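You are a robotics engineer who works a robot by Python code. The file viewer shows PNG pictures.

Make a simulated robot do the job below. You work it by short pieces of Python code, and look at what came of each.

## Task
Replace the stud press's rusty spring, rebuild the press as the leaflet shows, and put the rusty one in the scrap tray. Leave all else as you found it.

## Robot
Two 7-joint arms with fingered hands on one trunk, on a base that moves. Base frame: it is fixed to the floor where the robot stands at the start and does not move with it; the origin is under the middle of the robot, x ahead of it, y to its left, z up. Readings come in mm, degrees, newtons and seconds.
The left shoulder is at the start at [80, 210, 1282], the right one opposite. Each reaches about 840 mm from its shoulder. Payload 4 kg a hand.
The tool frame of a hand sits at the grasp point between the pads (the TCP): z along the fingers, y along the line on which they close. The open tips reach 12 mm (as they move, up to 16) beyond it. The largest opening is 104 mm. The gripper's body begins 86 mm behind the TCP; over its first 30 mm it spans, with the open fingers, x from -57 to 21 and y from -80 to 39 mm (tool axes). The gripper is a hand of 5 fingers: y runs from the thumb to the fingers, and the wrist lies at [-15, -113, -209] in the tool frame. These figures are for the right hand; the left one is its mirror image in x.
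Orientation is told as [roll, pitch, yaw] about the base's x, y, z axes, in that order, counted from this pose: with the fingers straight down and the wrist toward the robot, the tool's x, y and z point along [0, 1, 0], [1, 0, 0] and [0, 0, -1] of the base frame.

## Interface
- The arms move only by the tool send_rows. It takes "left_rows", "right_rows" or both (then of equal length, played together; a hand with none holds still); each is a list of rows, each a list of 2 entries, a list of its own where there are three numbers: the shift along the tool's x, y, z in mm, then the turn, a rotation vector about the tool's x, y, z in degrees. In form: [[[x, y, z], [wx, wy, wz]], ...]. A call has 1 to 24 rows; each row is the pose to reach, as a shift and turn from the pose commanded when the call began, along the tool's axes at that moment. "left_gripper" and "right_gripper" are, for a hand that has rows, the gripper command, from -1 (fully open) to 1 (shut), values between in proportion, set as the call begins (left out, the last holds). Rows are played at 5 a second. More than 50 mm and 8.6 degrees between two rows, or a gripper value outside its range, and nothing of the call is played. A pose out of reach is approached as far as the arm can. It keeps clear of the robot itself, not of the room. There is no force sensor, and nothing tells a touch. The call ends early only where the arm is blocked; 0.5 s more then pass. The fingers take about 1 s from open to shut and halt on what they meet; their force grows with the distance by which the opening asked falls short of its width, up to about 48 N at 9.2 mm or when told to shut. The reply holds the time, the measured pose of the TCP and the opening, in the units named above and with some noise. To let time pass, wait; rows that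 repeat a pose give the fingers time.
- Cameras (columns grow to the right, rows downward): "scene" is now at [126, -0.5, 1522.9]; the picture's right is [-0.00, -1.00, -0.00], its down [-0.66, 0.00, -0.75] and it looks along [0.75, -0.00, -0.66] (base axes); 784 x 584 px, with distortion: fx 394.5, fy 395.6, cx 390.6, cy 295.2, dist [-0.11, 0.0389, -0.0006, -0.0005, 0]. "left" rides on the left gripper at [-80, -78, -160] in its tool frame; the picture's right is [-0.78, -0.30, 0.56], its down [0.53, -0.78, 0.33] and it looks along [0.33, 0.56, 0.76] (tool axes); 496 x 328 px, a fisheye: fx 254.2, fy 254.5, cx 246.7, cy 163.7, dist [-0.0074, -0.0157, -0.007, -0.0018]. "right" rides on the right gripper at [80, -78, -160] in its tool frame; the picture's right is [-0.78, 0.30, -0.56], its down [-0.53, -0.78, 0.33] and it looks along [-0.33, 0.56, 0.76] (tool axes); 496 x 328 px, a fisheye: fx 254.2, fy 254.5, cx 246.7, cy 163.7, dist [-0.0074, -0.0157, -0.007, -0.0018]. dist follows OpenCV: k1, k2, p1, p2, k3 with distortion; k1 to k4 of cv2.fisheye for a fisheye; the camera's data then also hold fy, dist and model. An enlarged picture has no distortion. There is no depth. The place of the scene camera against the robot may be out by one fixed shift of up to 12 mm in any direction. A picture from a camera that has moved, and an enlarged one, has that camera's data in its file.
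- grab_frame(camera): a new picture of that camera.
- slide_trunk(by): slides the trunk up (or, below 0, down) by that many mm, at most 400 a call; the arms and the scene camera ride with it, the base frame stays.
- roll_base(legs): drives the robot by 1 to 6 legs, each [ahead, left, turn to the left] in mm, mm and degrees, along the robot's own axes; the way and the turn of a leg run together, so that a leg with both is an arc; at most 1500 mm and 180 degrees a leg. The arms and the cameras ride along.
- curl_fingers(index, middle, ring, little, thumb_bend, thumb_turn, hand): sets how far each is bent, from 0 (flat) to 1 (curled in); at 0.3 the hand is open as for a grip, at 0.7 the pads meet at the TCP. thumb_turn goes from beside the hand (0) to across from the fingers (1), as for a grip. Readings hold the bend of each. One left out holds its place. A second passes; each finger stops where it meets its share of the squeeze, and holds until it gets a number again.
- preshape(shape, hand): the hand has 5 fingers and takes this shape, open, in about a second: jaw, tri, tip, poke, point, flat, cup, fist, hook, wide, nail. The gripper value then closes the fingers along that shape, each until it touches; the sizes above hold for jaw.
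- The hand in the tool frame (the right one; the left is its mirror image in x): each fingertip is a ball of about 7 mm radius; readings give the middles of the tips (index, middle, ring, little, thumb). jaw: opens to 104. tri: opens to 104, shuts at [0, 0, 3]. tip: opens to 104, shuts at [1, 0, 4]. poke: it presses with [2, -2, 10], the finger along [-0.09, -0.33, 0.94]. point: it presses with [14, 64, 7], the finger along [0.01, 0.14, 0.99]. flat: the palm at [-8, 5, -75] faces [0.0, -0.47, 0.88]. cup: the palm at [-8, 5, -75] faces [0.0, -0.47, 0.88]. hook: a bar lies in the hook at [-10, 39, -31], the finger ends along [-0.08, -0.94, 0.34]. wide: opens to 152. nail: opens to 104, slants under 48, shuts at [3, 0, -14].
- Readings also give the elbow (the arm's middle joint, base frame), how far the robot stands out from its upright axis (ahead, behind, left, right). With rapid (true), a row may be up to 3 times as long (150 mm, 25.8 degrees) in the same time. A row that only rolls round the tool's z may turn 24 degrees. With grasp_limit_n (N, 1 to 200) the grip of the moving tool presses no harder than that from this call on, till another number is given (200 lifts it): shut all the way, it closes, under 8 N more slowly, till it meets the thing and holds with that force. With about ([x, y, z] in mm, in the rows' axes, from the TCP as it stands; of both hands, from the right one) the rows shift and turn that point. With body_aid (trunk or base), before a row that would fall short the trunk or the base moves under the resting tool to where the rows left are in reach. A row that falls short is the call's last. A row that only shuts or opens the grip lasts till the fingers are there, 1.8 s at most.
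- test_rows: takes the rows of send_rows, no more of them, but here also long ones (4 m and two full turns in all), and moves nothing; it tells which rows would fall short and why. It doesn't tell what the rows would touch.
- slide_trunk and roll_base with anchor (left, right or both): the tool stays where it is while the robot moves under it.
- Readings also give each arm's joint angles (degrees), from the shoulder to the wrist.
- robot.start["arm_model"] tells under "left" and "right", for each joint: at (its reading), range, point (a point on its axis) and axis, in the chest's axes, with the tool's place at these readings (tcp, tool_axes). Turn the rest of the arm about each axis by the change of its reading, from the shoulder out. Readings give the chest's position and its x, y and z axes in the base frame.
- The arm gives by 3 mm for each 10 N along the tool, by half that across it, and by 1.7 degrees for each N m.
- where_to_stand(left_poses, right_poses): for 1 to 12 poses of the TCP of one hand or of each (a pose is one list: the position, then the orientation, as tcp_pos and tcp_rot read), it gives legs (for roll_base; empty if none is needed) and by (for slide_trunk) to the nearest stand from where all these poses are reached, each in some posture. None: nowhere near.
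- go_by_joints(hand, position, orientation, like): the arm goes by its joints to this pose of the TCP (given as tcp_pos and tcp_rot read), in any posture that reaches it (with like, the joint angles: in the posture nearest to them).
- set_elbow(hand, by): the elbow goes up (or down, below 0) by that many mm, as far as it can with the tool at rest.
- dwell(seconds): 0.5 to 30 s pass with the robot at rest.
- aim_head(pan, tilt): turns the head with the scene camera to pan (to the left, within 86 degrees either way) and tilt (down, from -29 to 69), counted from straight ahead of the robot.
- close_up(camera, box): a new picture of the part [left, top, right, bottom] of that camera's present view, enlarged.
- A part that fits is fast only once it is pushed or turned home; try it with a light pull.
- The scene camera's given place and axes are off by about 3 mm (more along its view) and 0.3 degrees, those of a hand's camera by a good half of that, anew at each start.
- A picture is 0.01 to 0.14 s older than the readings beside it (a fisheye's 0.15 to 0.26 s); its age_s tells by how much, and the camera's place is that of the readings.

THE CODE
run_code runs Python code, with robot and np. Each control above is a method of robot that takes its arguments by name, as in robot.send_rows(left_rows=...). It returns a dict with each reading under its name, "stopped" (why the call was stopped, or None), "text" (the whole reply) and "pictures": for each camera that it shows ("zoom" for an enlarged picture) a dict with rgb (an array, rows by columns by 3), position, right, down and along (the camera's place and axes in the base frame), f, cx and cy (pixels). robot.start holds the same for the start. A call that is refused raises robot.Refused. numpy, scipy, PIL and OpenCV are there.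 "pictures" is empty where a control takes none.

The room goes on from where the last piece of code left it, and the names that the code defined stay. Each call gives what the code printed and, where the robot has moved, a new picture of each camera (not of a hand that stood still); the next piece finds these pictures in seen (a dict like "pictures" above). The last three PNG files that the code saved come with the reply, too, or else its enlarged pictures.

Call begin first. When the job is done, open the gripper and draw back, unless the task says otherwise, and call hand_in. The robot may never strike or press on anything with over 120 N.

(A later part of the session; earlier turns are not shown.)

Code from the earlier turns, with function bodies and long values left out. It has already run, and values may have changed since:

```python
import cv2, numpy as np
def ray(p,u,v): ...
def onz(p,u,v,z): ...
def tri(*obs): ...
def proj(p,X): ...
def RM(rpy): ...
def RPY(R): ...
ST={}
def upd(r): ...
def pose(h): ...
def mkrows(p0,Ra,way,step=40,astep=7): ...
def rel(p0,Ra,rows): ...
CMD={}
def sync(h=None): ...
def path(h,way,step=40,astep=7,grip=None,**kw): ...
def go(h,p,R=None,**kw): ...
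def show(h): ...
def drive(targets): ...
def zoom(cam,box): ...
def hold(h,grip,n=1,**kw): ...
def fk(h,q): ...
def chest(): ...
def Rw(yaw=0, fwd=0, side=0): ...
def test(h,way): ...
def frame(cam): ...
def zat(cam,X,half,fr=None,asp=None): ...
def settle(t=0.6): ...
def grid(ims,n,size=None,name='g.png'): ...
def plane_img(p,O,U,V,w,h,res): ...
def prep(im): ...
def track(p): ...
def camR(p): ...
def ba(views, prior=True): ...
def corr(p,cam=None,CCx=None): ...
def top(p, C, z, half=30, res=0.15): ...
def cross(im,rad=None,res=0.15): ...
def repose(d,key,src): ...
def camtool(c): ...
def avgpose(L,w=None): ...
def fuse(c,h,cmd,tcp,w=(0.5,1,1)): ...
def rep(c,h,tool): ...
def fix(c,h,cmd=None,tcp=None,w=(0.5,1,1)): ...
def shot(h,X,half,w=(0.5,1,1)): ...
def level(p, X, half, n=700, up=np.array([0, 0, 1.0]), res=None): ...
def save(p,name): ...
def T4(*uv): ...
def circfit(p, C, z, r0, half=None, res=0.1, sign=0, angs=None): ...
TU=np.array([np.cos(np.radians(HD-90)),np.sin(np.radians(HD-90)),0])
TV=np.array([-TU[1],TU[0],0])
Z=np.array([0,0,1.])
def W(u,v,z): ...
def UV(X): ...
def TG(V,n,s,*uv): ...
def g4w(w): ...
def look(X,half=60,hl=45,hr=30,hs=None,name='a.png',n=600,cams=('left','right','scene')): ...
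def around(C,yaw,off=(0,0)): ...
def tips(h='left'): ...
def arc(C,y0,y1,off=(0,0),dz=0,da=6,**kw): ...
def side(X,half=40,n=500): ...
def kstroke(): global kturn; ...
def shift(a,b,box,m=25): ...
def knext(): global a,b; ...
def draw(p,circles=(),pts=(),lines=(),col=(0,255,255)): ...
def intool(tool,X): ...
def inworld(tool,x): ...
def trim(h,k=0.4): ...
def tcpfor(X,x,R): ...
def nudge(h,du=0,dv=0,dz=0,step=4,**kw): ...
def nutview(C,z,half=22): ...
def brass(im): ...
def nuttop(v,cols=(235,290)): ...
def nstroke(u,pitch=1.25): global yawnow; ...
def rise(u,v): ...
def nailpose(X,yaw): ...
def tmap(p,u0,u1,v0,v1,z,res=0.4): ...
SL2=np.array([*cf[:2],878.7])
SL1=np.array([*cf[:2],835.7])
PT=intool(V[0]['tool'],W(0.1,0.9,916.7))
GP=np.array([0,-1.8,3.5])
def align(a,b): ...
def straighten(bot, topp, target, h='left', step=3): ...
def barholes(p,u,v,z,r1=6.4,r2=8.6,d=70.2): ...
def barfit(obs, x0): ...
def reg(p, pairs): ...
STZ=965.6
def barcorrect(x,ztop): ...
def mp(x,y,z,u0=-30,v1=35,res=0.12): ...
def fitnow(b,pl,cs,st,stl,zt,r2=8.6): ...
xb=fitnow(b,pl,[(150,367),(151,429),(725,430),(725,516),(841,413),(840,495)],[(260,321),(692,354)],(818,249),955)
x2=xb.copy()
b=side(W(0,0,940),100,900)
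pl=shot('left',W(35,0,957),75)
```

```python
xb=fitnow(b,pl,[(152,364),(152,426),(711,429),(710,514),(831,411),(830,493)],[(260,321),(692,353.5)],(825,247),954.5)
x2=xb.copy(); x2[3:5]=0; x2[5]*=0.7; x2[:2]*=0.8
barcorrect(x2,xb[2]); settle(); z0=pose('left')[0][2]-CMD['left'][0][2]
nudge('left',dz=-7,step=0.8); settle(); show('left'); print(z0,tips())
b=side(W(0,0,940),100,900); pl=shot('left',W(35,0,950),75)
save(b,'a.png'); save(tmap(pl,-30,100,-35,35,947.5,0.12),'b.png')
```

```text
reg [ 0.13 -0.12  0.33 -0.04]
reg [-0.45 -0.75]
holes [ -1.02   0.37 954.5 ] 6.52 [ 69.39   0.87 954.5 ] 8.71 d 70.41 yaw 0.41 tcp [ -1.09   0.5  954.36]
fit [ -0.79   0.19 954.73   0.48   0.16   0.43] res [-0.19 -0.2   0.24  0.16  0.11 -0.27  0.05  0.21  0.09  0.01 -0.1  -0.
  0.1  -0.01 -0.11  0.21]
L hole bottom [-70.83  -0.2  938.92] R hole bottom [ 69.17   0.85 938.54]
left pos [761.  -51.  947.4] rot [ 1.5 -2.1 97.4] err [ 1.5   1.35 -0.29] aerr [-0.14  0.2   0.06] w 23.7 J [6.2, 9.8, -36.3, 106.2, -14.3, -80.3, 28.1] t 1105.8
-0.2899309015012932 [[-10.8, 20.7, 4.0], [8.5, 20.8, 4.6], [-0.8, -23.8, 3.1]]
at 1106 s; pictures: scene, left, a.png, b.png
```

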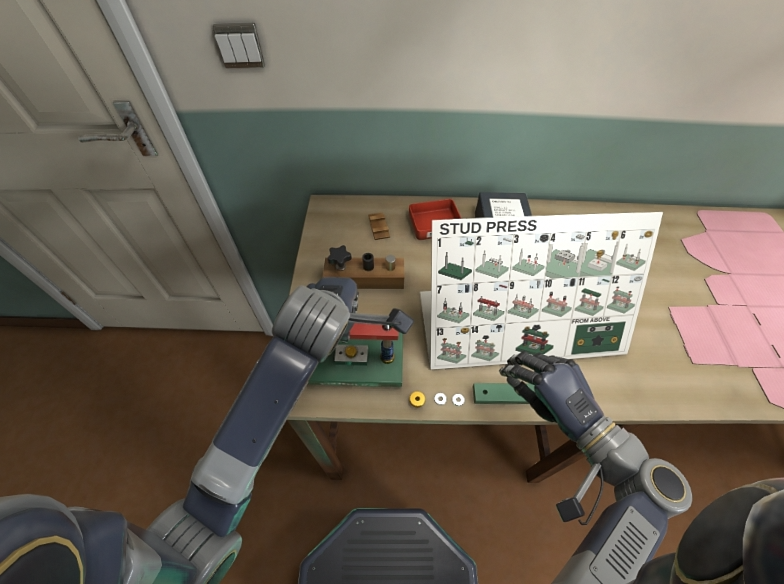

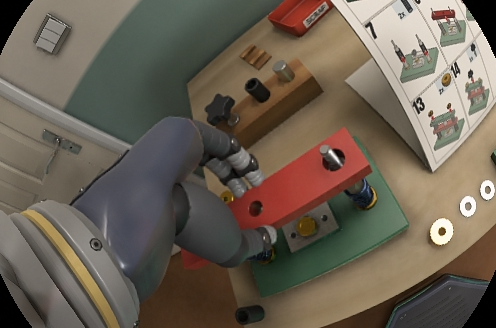

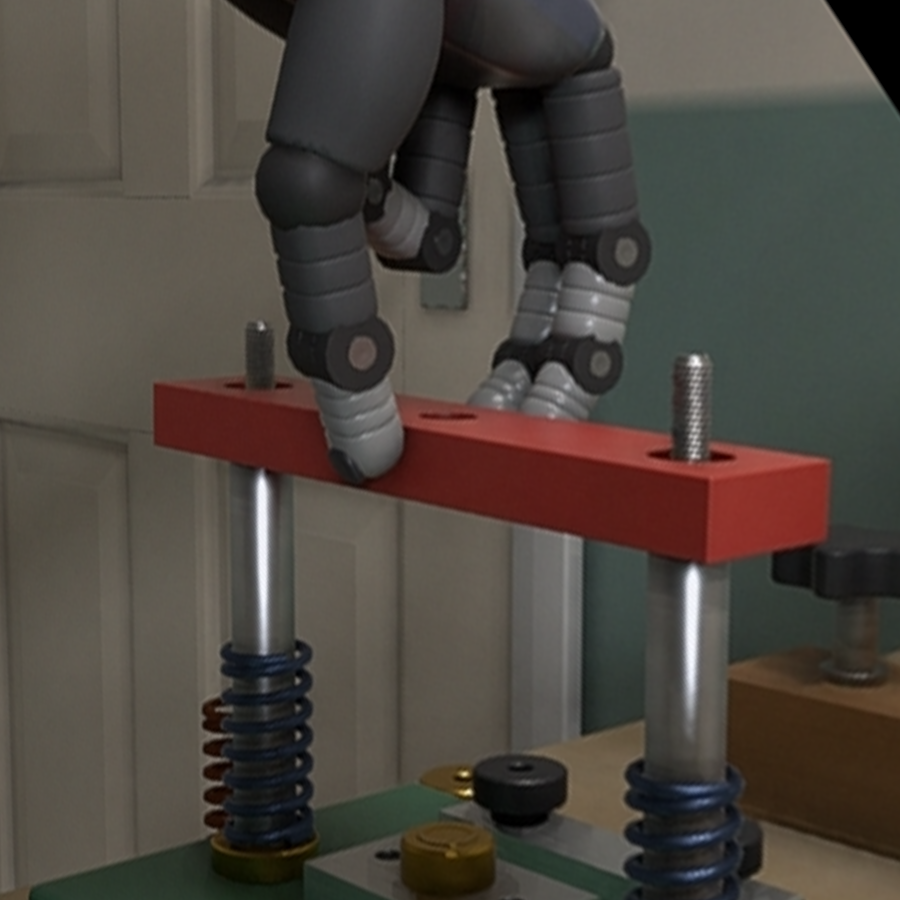

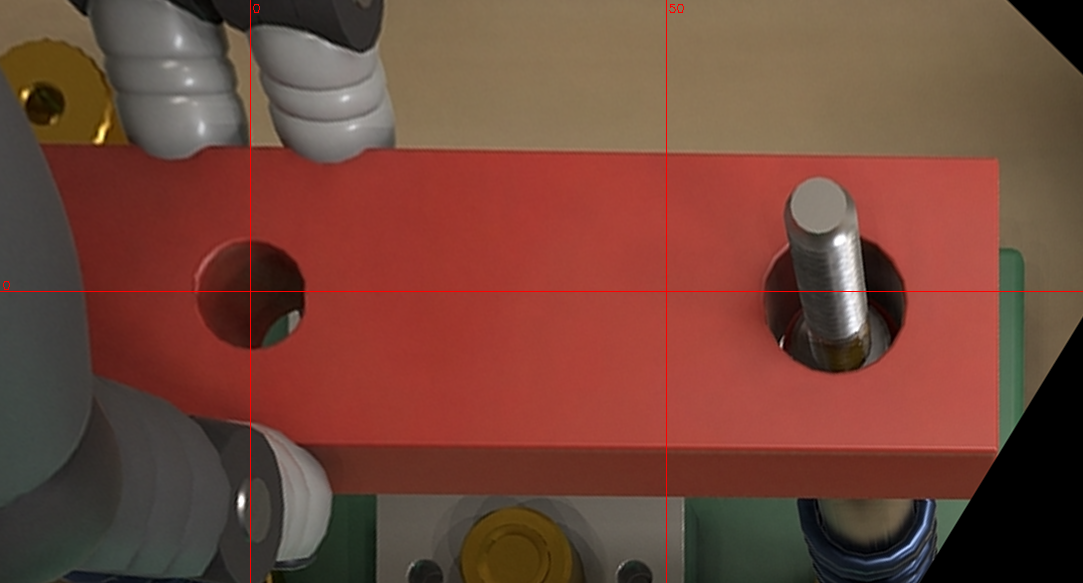

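```python
def descend(total,chunk=6,step=1.2,lim=3.0,h='left'):
    z0=pose(h)[0][2]-CMD[h][0][2]; done=0
    while done<total-1e-6:
        d=min(chunk,total-done); nudge(h,dz=-d,step=step); done+=d
        e=pose(h)[0][2]-CMD[h][0][2]-z0
        if e>lim:
            settle(); e=pose(h)[0][2]-CMD[h][0][2]-z0
            if e>lim: print('lag',round(e,1),'after',done); return False
    return True
ok=descend(20); settle(); a=side(W(0,0,915),100,800); show('left')
if ok: ok=descend(25); settle(); show('left')
b=side(W(0,0,905),100,800); print(tips())
grid([a,b],2,None,'a.png')
```

```text
left pos [761.2 -52.1 928.6] rot [ 1.5 -2.1 97.4] err [1.7  0.25 0.91] aerr [-0.14  0.2   0.06] w 23.7 J [6.6, 7.7, -36.0, 103.8, -15.3, -76.1, 28.2] t 1111.0
left pos [760.8 -52.  904.2] rot [ 1.6 -2.2 97.3] err [1.3  0.35 1.51] aerr [-0.05  0.32 -0.04] w 24.0 J [7.0, 5.4, -35.7, 100.7, -16.5, -71.0, 28.7] t 1117.3
[[-8.9, 21.2, 4.8], [8.8, 21.5, 4.2], [0.9, -24.3, 3.6]]
at 1117 s; pictures: scene, left, a.png
```

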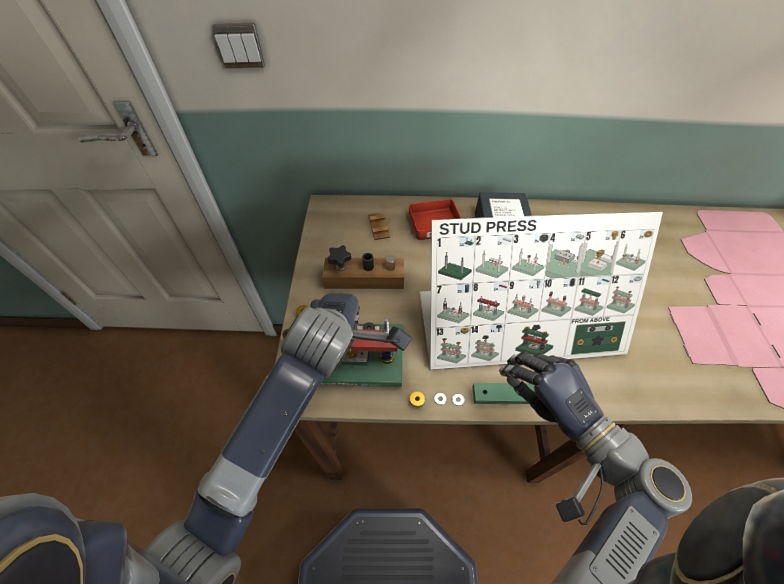

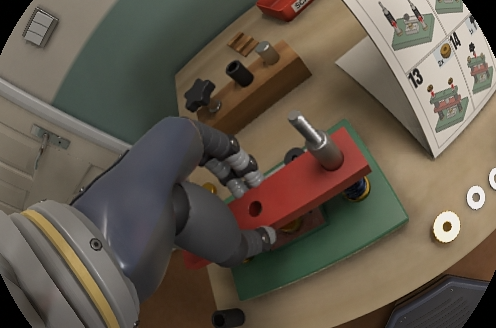

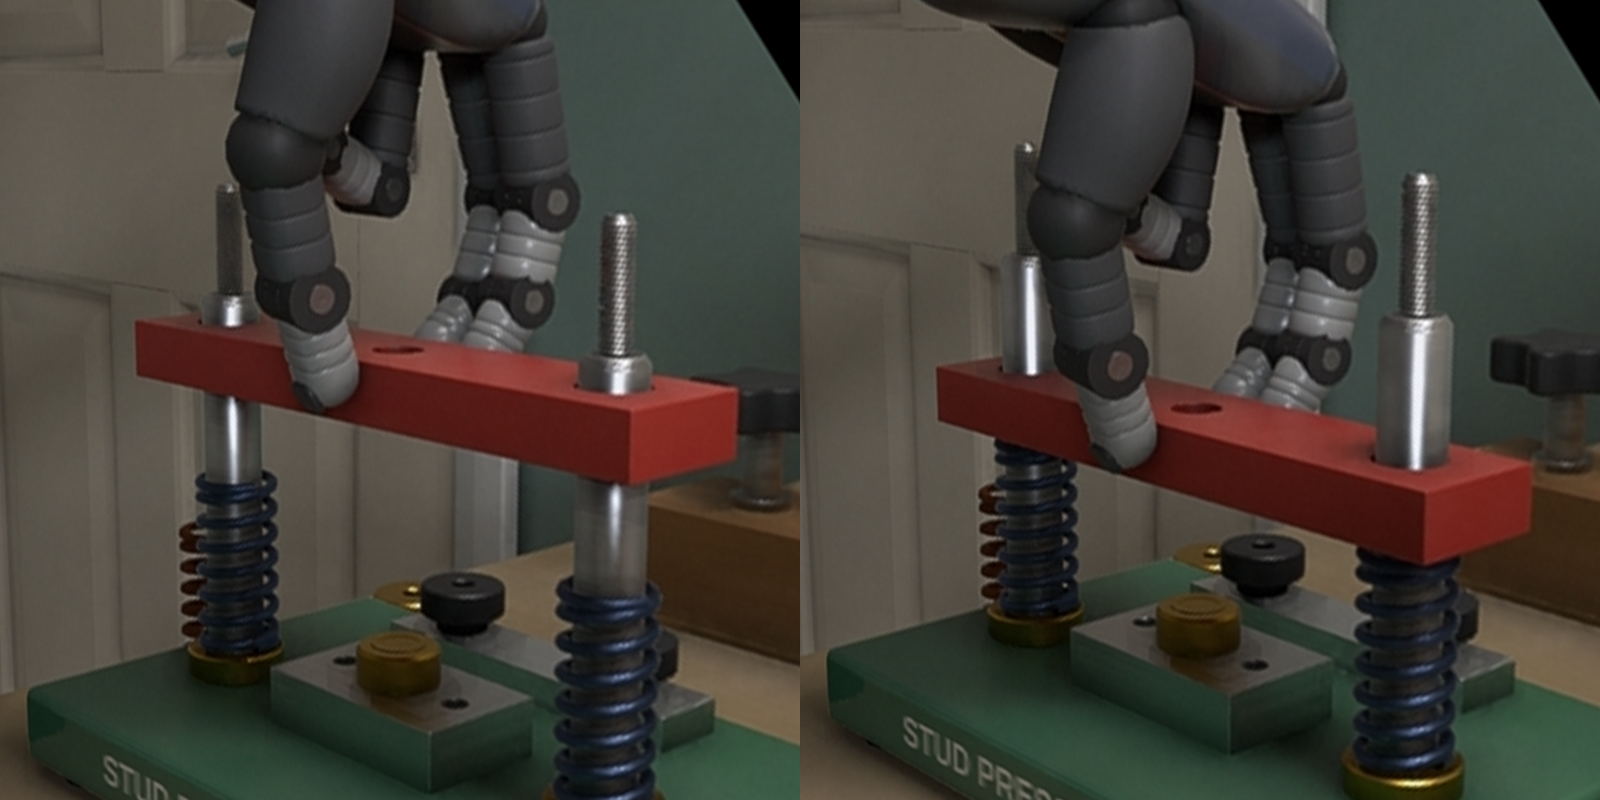

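```python
nudge('left',dz=-5.5,step=1); settle(); show('left'); hold('left',g4w(50),4); settle()
nudge('left',dz=115,step=10); settle()
def boxlines(z1,z0,hu=90,hv=18):
    c=[W(-hu,-hv,z1),W(hu,-hv,z1),W(hu,hv,z1),W(-hu,-hv,z0),W(hu,-hv,z0),W(hu,hv,z0)]
    return c
b=side(W(0,0,905),100,900); save(draw(b,pts=boxlines(899,883)+[W(-70,0,STZ),W(70,0,STZ)]),'a.png')
R=Rw(-45); PP=W(72,212.3,0)
path('left',[(W(0,0,1020),R),(W(10,130,1020),R),(W(25,212,1000),R),(tcpfor(PP+Z*950,GP,R),R)],step=30,grip=g4w(36)); settle(); trim('left')
go('left',tcpfor(PP+Z*895,GP,R),step=12); settle(); trim('left')
p=shot('left',PP+Z*873,26); cf=circfit(p,PP,873.8,9.9); print(UV([*cf[:2],0]),cf[2],UV(inworld(p['tool'],GP)))
save(cross(top(p,PP,873.8,25,0.1),[9.9,11],0.1),'b.png')
```

```text
left pos [761.7 -51.1 900.2] rot [ 1.6 -2.2 97.4] err [2.2  1.25 3.01] aerr [-0.05  0.32  0.06] w 24.3 J [6.9, 5.3, -35.7, 100.0, -16.8, -70.2, 29.0] t 1119.3
[ 71.24 212.24   0.  ] 10.751927141880005 [ 71.84 213.01 894.86]
at 1132 s; pictures: scene, left, a.png, b.png
```

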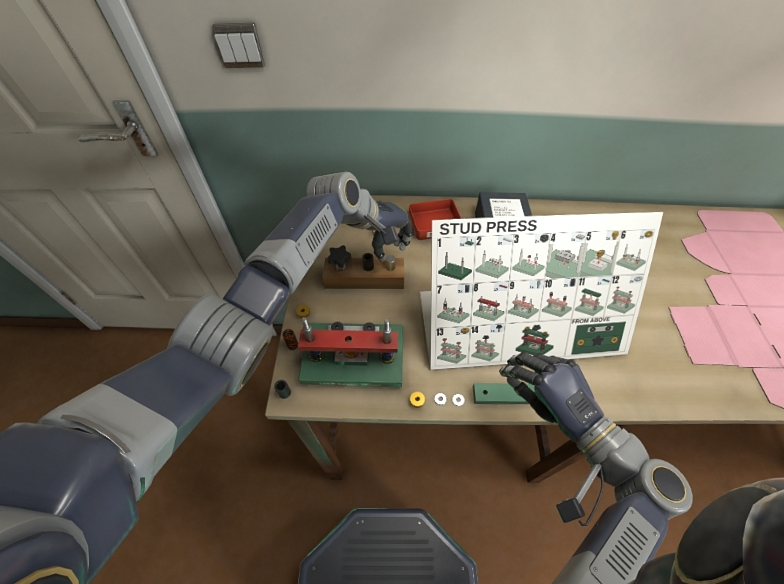

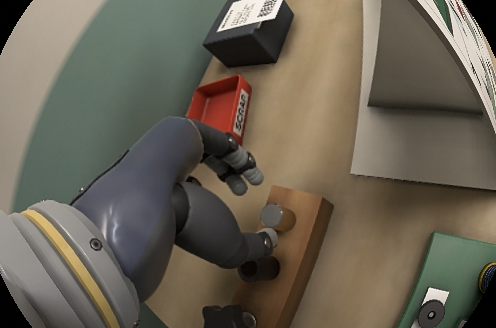

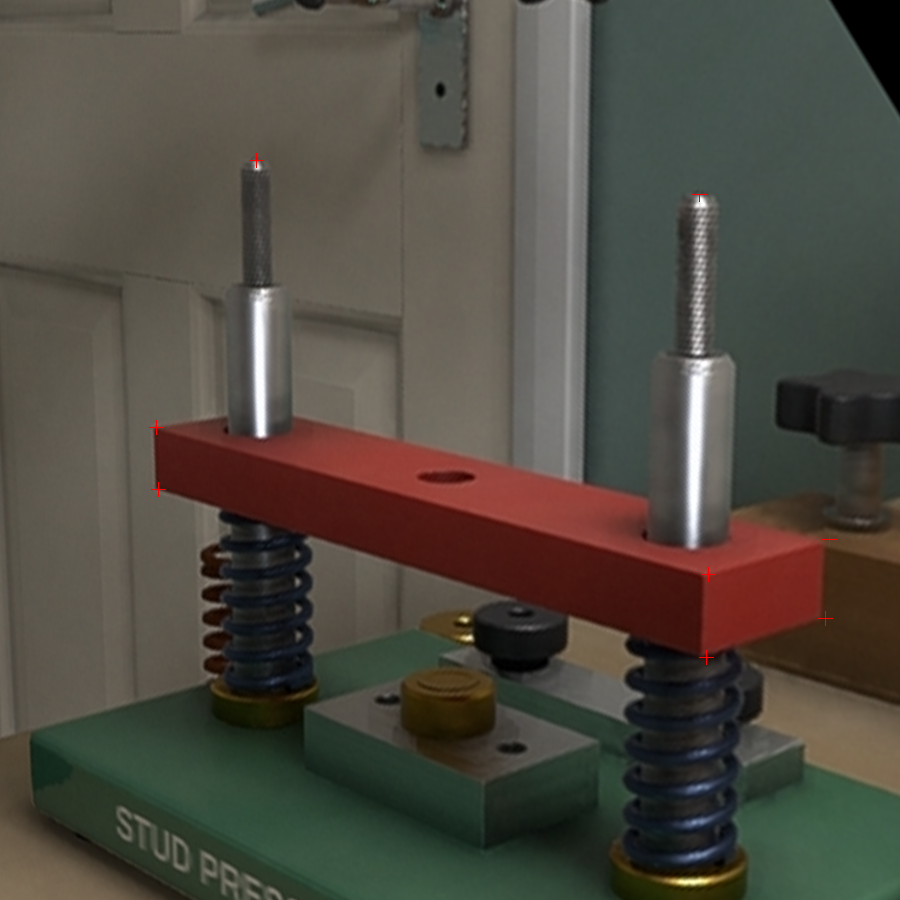

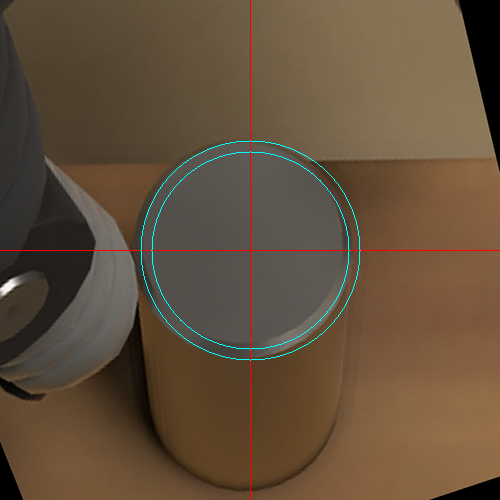

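```python
nudge('left',-0.6,-0.5,0); nudge('left',dz=-32,step=5); settle(); show('left')
hold('left',1,5,grasp_limit_n=12); settle(); print(tips(),ST['left_grip_width'])
nudge('left',dz=45,step=3); settle(); print(tips(),ST['left_grip_width'])
save(level(shot('scene',PP+Z*880,35),PP+Z*880,55,500),'b.png')
path('left',[(W(72,212,970),R),(W(25,212,1000),R),(W(10,130,1035),R),(W(0,0,1035),R),(tcpfor(W(0,0,925),PT,R),R)],step=20); settle(); trim('left')
go('left',tcpfor(W(0,0,907),PT,R),step=5); settle(); show('left')
V=look(W(0,0,925),45)
```

```text
left pos [807.1 169.  866.7] rot [ 0.1  0.2 52.3] err [1.1  0.41 0.27] aerr [-0.04  0.07 -0.  ] w 35.5 J [-9.6, 58.1, -23.7, 18.1, 45.3, -44.2, -42.3] t 1134.8
[[-8.2, 9.9, 5.0], [7.6, 11.3, 3.8], [0.4, -19.2, 3.4]] 12.3
[[-8.2, 9.9, 5.0], [7.6, 11.3, 3.8], [0.4, -19.2, 3.4]] 11.8
left pos [761.6 -52.6 963. ] rot [ 0.1  0.2 52.3] err [-0.68 -0.37 -0.37] aerr [-0.06  0.14 -0.01] w 11.8 J [19.4, 17.3, -34.0, 102.7, 27.1, -83.4, -24.9] t 1148.4
at 1148 s; pictures: scene, left, b.png, a.png
```

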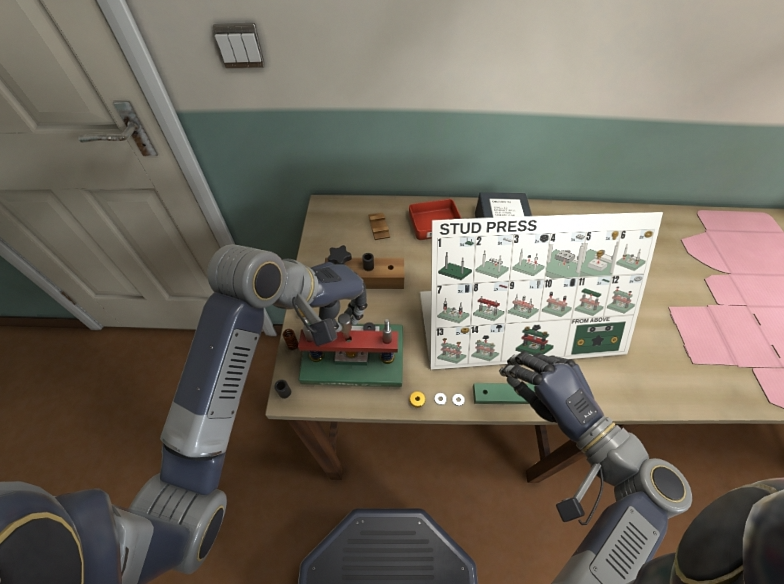

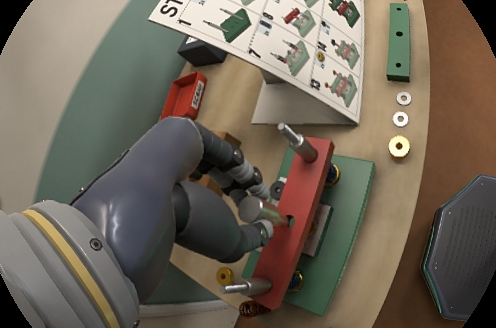

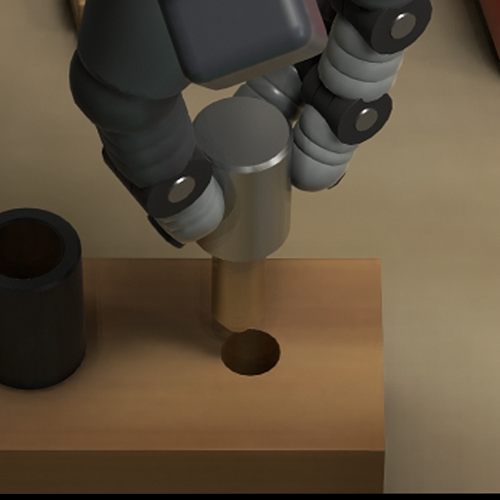

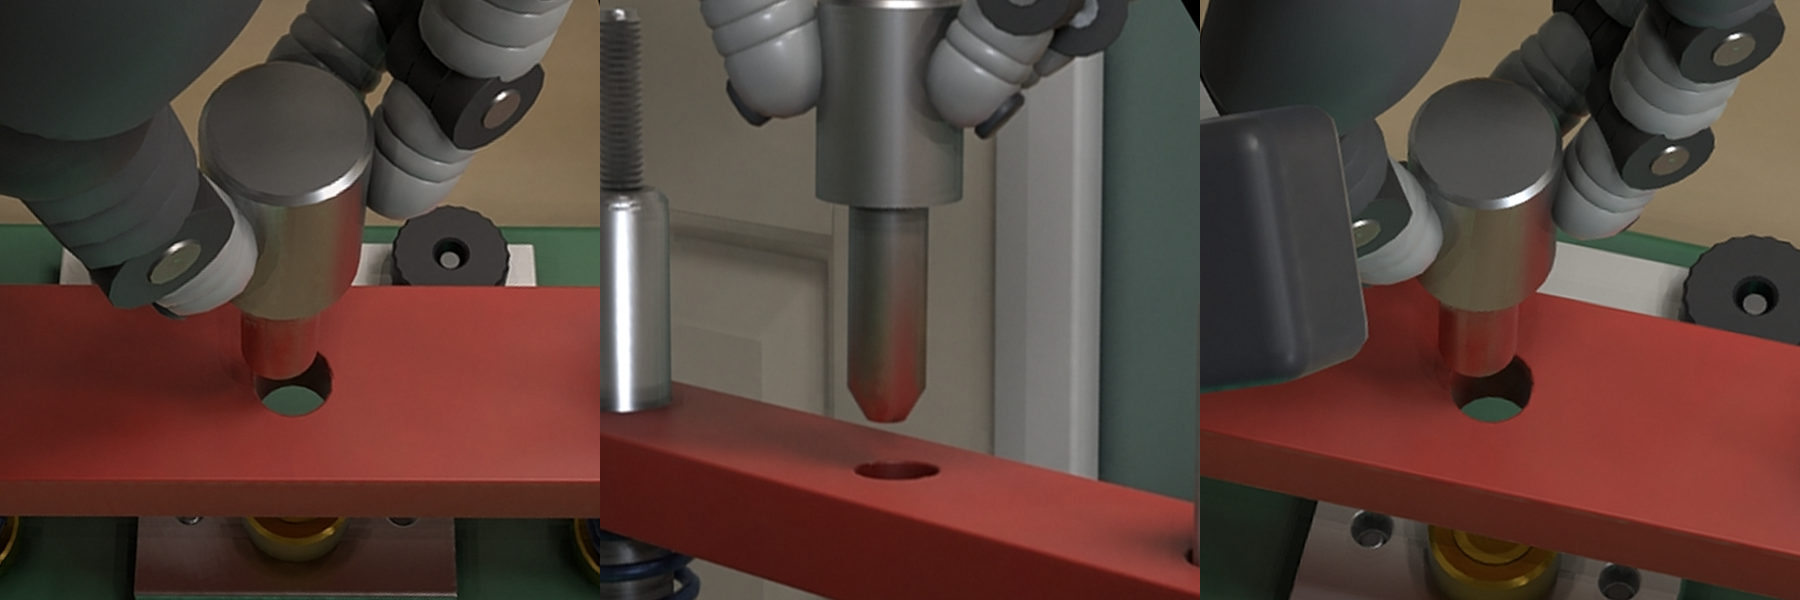

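```python
straighten(W(-2.3,-0.25,907),W(-1.3,-0.4,970),W(0,0,906)); settle(); a=side(W(0,0,915),45,500)
ok=descend(20,chunk=5,step=1.5); settle(); b=side(W(0,0,915),45,500); show('left')
if ok: ok=descend(21.5,chunk=7,step=1.5); settle()
c=side(W(0,0,905),45,500); show('left'); print(tips())
grid([a,b,c],3,None,'a.png')
```

```text
left pos [763.3 -51.5 941.5] rot [-0.6 -0.6 52.3] err [-0.32  0.17 -0.92] aerr [ 0.17  0.01 -0.01] w 12.8 J [20.0, 14.9, -33.7, 100.3, 27.4, -79.5, -27.6] t 1154.5
left pos [763.1 -51.9 920.8] rot [-0.5 -0.5 52.3] err [-0.52 -0.23 -0.12] aerr [ 0.15  0.15 -0.01] w 12.8 J [20.2, 13.0, -33.8, 97.8, 26.8, -76.0, -29.9] t 1159.3
[[-10.0, 9.0, 5.0], [9.1, 10.1, 3.9], [0.1, -18.6, 3.0]]
at 1159 s; pictures: scene, left, a.png
```

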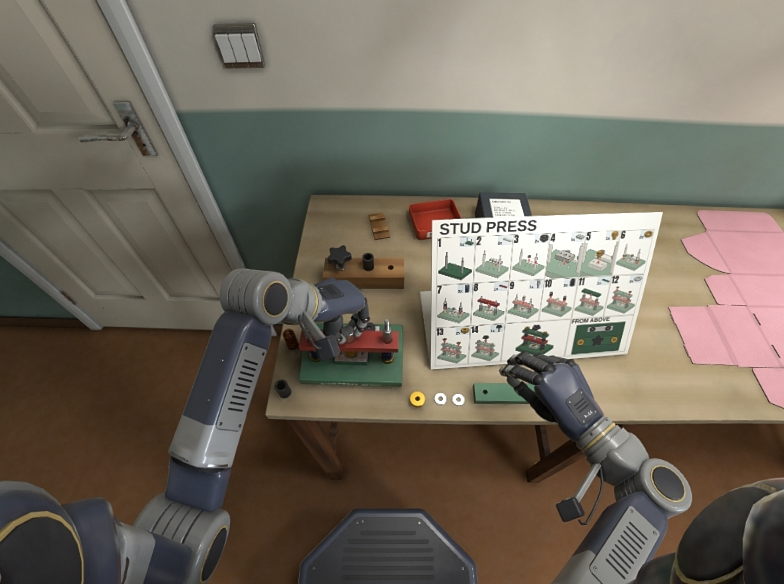

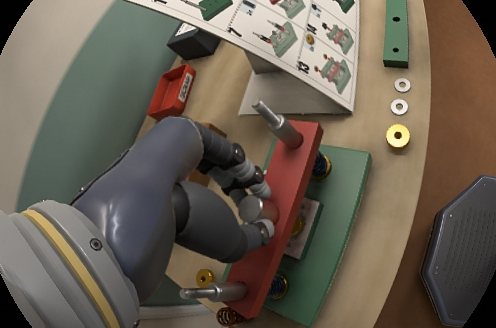

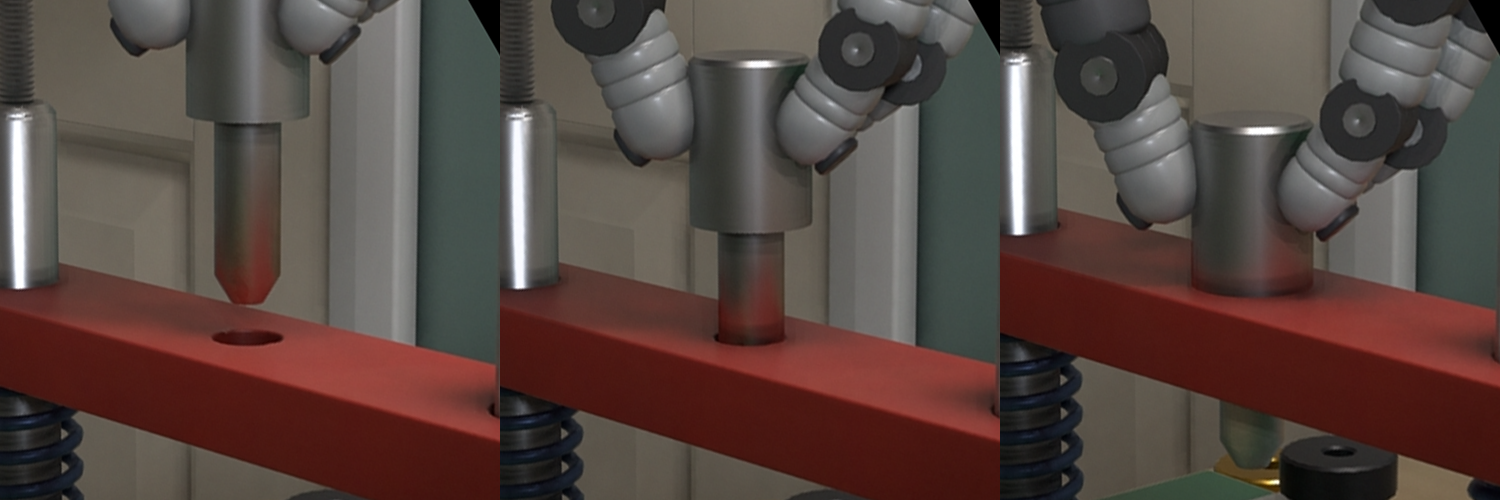

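```python
nudge('left',dz=-1,step=1); hold('left',g4w(36),4); settle()
nudge('left',dz=100,step=10)
def pickcyl(C,ztop,R,rfit,depth=11.5,force=12,w=40,gp=GP):
    C=np.array([C[0],C[1],0.])
    go('left',tcpfor(C+Z*(ztop+60),gp,R),R,step=25,grip=g4w(w)); settle(); trim('left')
    go('left',tcpfor(C+Z*(ztop+22),gp,R),step=10); settle(); trim('left')
    p=shot('left',C+Z*ztop,28); cf=circfit(p,C,ztop,rfit); d=np.array([*cf[:2],0])-inworld(p['tool'],gp); d[2]=0
    print('found',UV([*cf[:2],0]),cf[2].round(2),'corr',d)
    im=cross(top(p,cf,ztop,25,0.1),[rfit],0.1)
    if np.linalg.norm(d)>3: print('check'); return None,im
    go('left',CMD['left'][0]+d,step=3); nudge('left',dz=-22-depth,step=5); settle()
    hold('left',1,8,grasp_limit_n=4); hold('left',1,3,grasp_limit_n=force); settle(); print(tips(),ST['left_grip_width'])
    nudge('left',dz=25,step=4); settle(); print(tips(),ST['left_grip_width'])
    return True,im
R=Rw(-25)
path('left',[(W(15,130,1020),R),(W(22,211,1000),R)],step=30)
ok,im=pickcyl(SL2,878.7,R,8.7); save(im,'b.png')
if ok:
    path('left',[(W(22,211,1020),R),(W(20,20,1020),R),(tcpfor(W(70,0,1015),GP,R),R)],step=22); settle(); trim('left')
    go('left',tcpfor(W(70,0,996),GP,R),step=5); settle(); show('left')
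    V=look(W(70,0,975),40)
    for v in V: print(v['right']@TU,v['right']@TV)
```

```text
found [ 22.54 211.58   0.  ] 8.56 corr [ 0.29 -1.02  0.  ]
[[-9.8, 13.4, 3.8], [9.3, 15.9, 3.7], [0.3, -17.3, 3.5]] 16.6
[[-8.1, 12.1, 2.6], [9.7, 15.9, 3.7], [-1.6, -15.8, 2.1]] 17.7
left pos [ 830.9  -41.9 1001.1] rot [-0.1 -0.1 72.5] err [-0.18 -0.21  1.6 ] aerr [ 0.05 -0.09  0.11] w 17.0 J [4.5, 24.3, -39.7, 104.8, 8.2, -86.6, 14.0] t 1185.1
0.9400829259594496 0.34094587887158906
0.7619015727522372 0.6476928233643379
0.9993561689863216 0.03587823168695534
at 1185 s; pictures: scene, left, b.png, a.png
```

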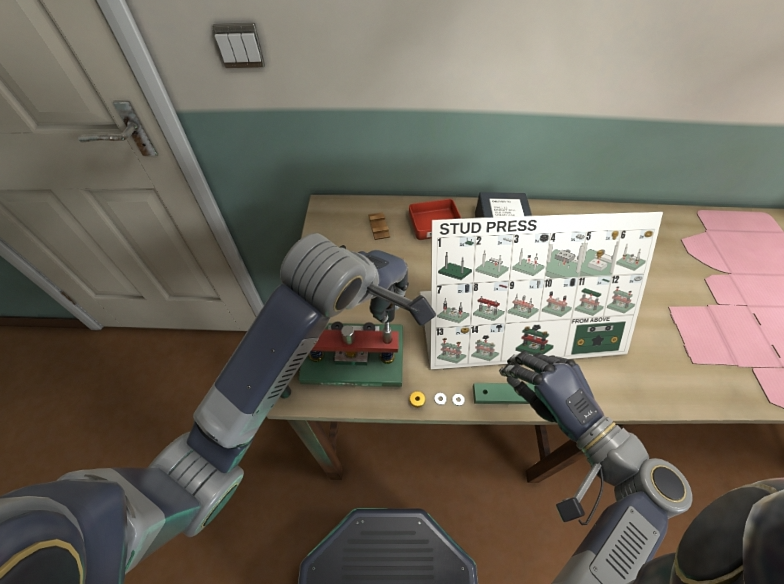

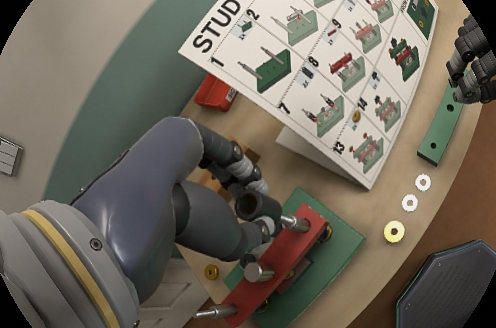

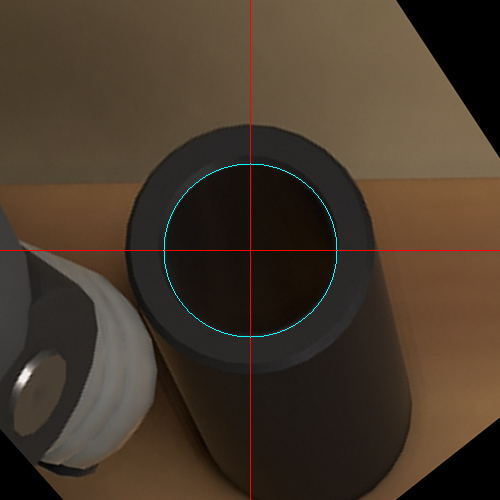

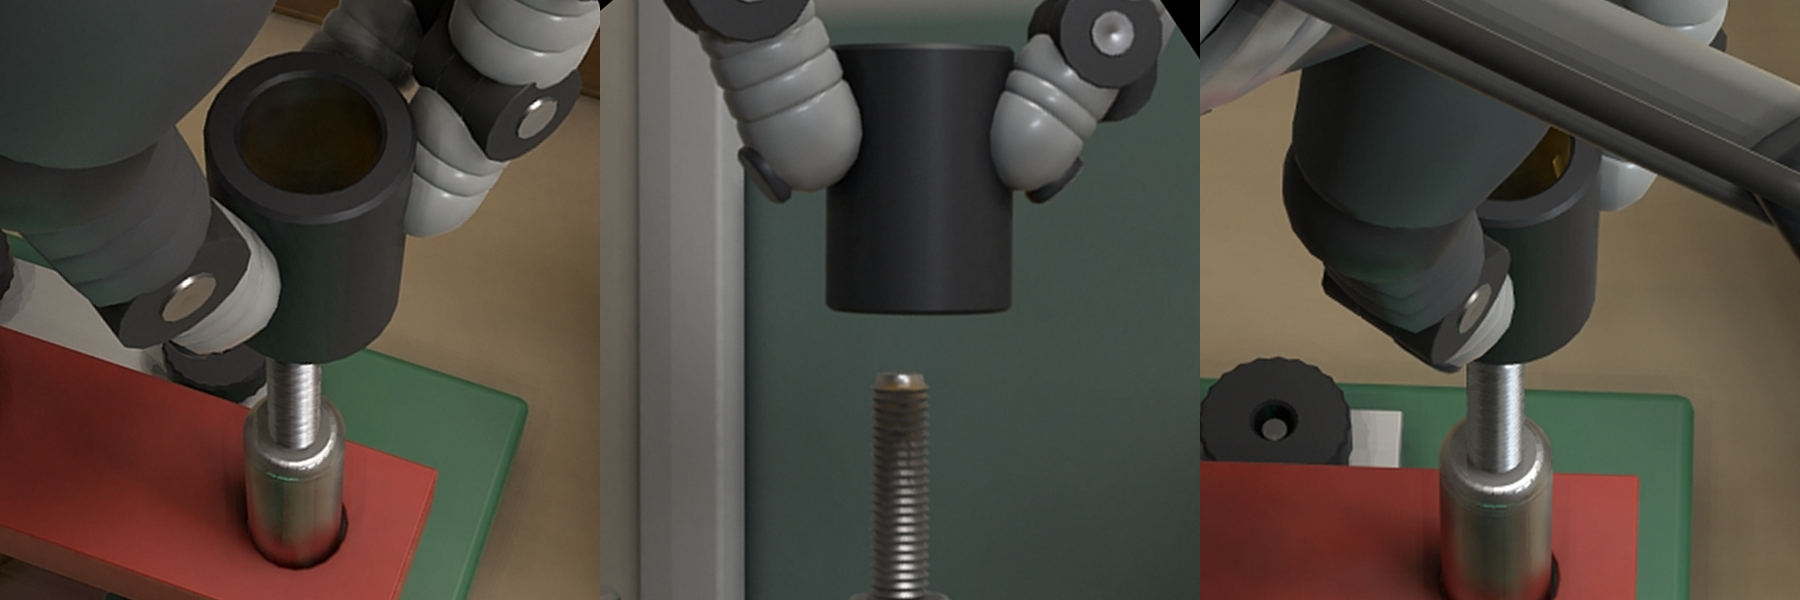

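```python
straighten(W(71.1,2.6,973.3),W(71.2,3.1,1008.3),W(70,0,971)); nudge('left',dz=-32,step=3); settle(); show('left')
V=look(W(70,0,945),40)
```

```text
left pos [829.9 -44.3 965.5] rot [ 0.3 -0.8 72.5] err [-0.39  0.49  0.32] aerr [0.01 0.14 0.11] w 16.5 J [6.1, 18.3, -40.7, 103.2, 4.8, -79.6, 11.9] t 1189.2
at 1189 s; pictures: scene, left, a.png
```

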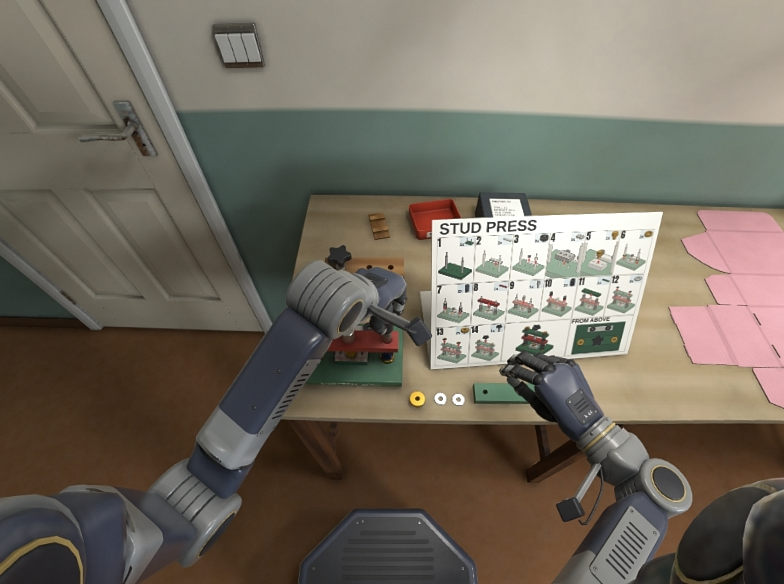

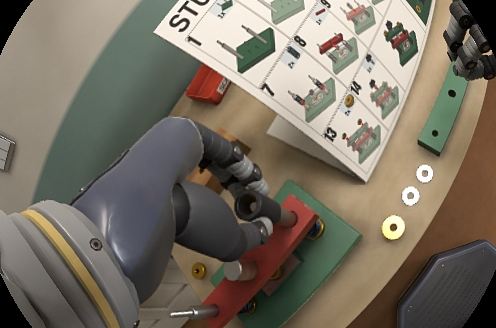

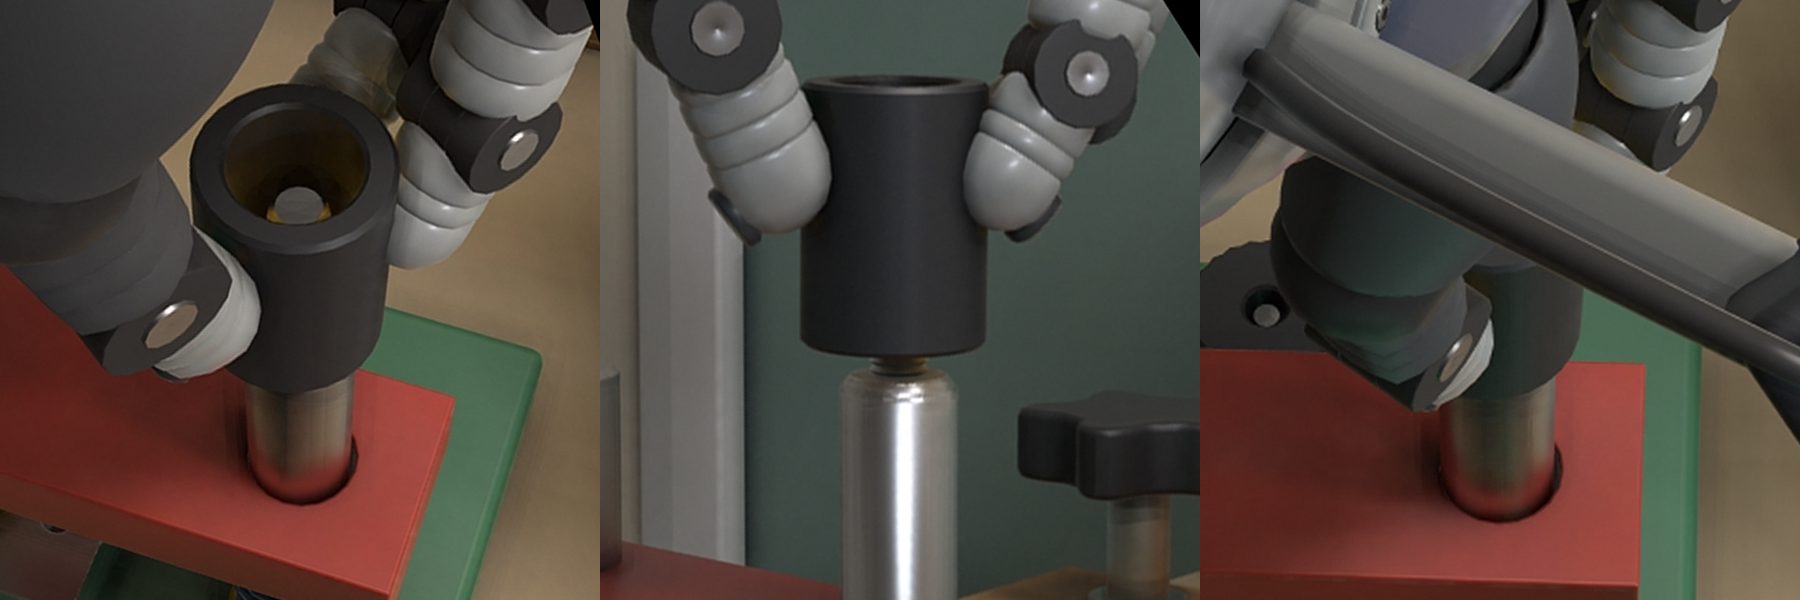

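```python
nudge('left',1.4,-0.5,0); settle(); a=side(W(70,0,935),40,500)
ok=descend(10,chunk=5,step=1,lim=2.5); settle(); b=side(W(70,0,935),40,500); show('left')
if ok: ok=descend(30,chunk=6,step=1.5,lim=2.5); settle()
c=side(W(70,0,920),40,500); show('left'); print(tips())
grid([a,b,c],3,None,'a.png')
```

```text
left pos [832.  -45.5 955.4] rot [ 0.3 -0.8 72.5] err [ 0.26 -0.39  0.22] aerr [0.01 0.14 0.11] w 16.8 J [6.1, 17.2, -40.9, 102.1, 4.0, -77.7, 11.8] t 1193.5
left pos [832.  -45.4 925.4] rot [ 0.3 -0.8 72.5] err [ 0.26 -0.29  0.22] aerr [0.01 0.14 0.11] w 17.3 J [6.8, 13.9, -41.0, 98.8, 2.5, -71.8, 10.5] t 1199.9
[[-8.7, 11.7, 3.9], [10.4, 16.0, 3.6], [1.7, -16.5, 2.8]]
at 1200 s; pictures: scene, left, a.png
```

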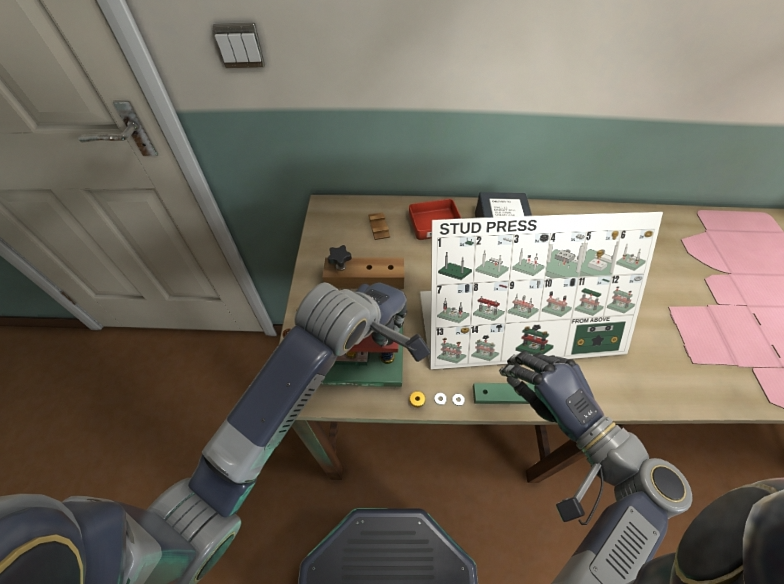

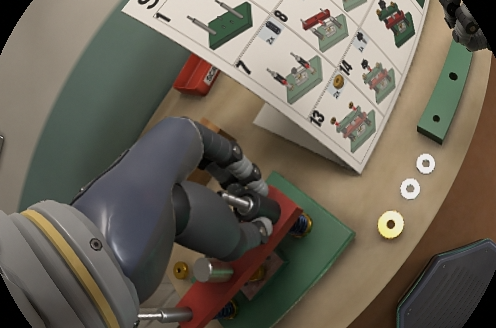

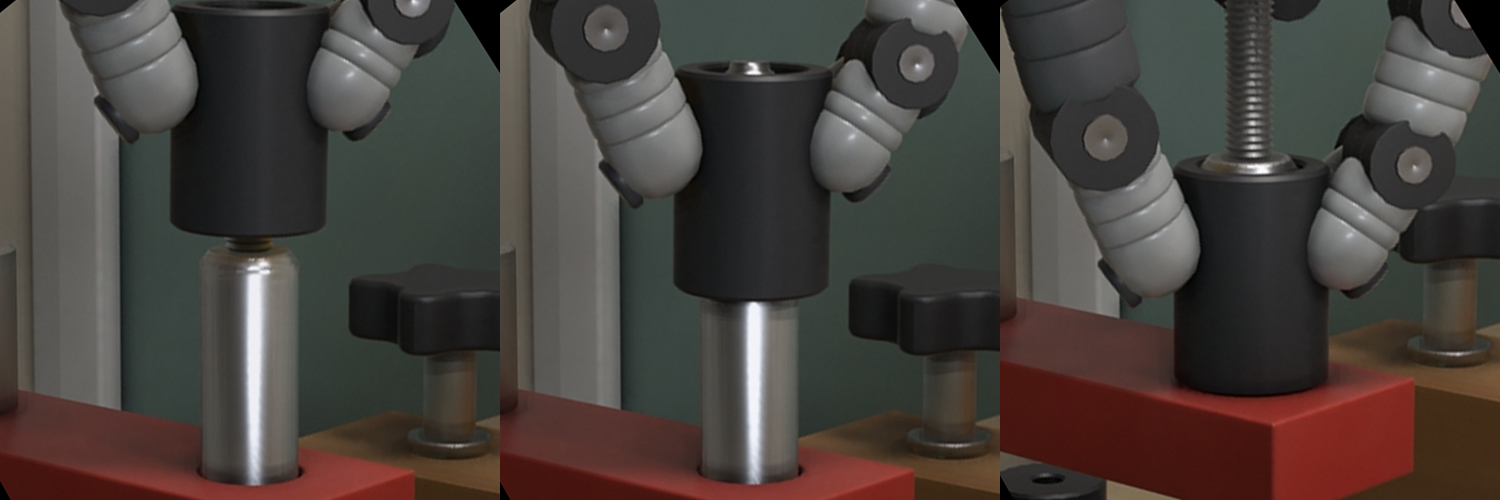

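```python
nudge('left',dz=-1,step=1); hold('left',g4w(40),4); settle()
nudge('left',dz=90,step=10)
R=Rw(0)
path('left',[(W(-129,-68,1015),R)],step=30)
ok,im=pickcyl(SL1,835.7,R,8.7); save(im,'b.png')
if ok:
    R=Rw(-35)
    path('left',[(W(-129,-68,1015),None),(tcpfor(W(-70,0,1012),GP,R),R)],step=22); settle(); trim('left')
    go('left',tcpfor(W(-70,0,996),GP,R),step=5); settle(); show('left')
    V=look(W(-70,0,975),40)
    for v in V: print(v['right']@TU,v['right']@TV)
```

```text
found [-128.89  -68.78    0.  ] 8.48 corr [0.47 0.69 0.  ]
[[-8.6, 15.2, 3.1], [9.6, 13.9, 4.6], [-1.0, -17.8, 3.4]] 15.6
[[-8.7, 15.7, 4.2], [9.6, 13.9, 4.6], [-0.6, -16.8, 3.1]] 15.0
left pos [ 692.8  -59.1 1000.1] rot [ 0.  -0.1 62.4] err [0.3 0.5 0.6] aerr [ 0.1  -0.09  0.03] w 16.5 J [25.6, 18.4, -28.5, 109.2, 27.0, -91.3, -22.8] t 1225.6
0.9831834534232253 0.18262063660709563
0.5932897603064743 0.8049889814870055
0.9153270655059713 0.40271126524127343
at 1226 s; pictures: scene, left, b.png, a.png
```

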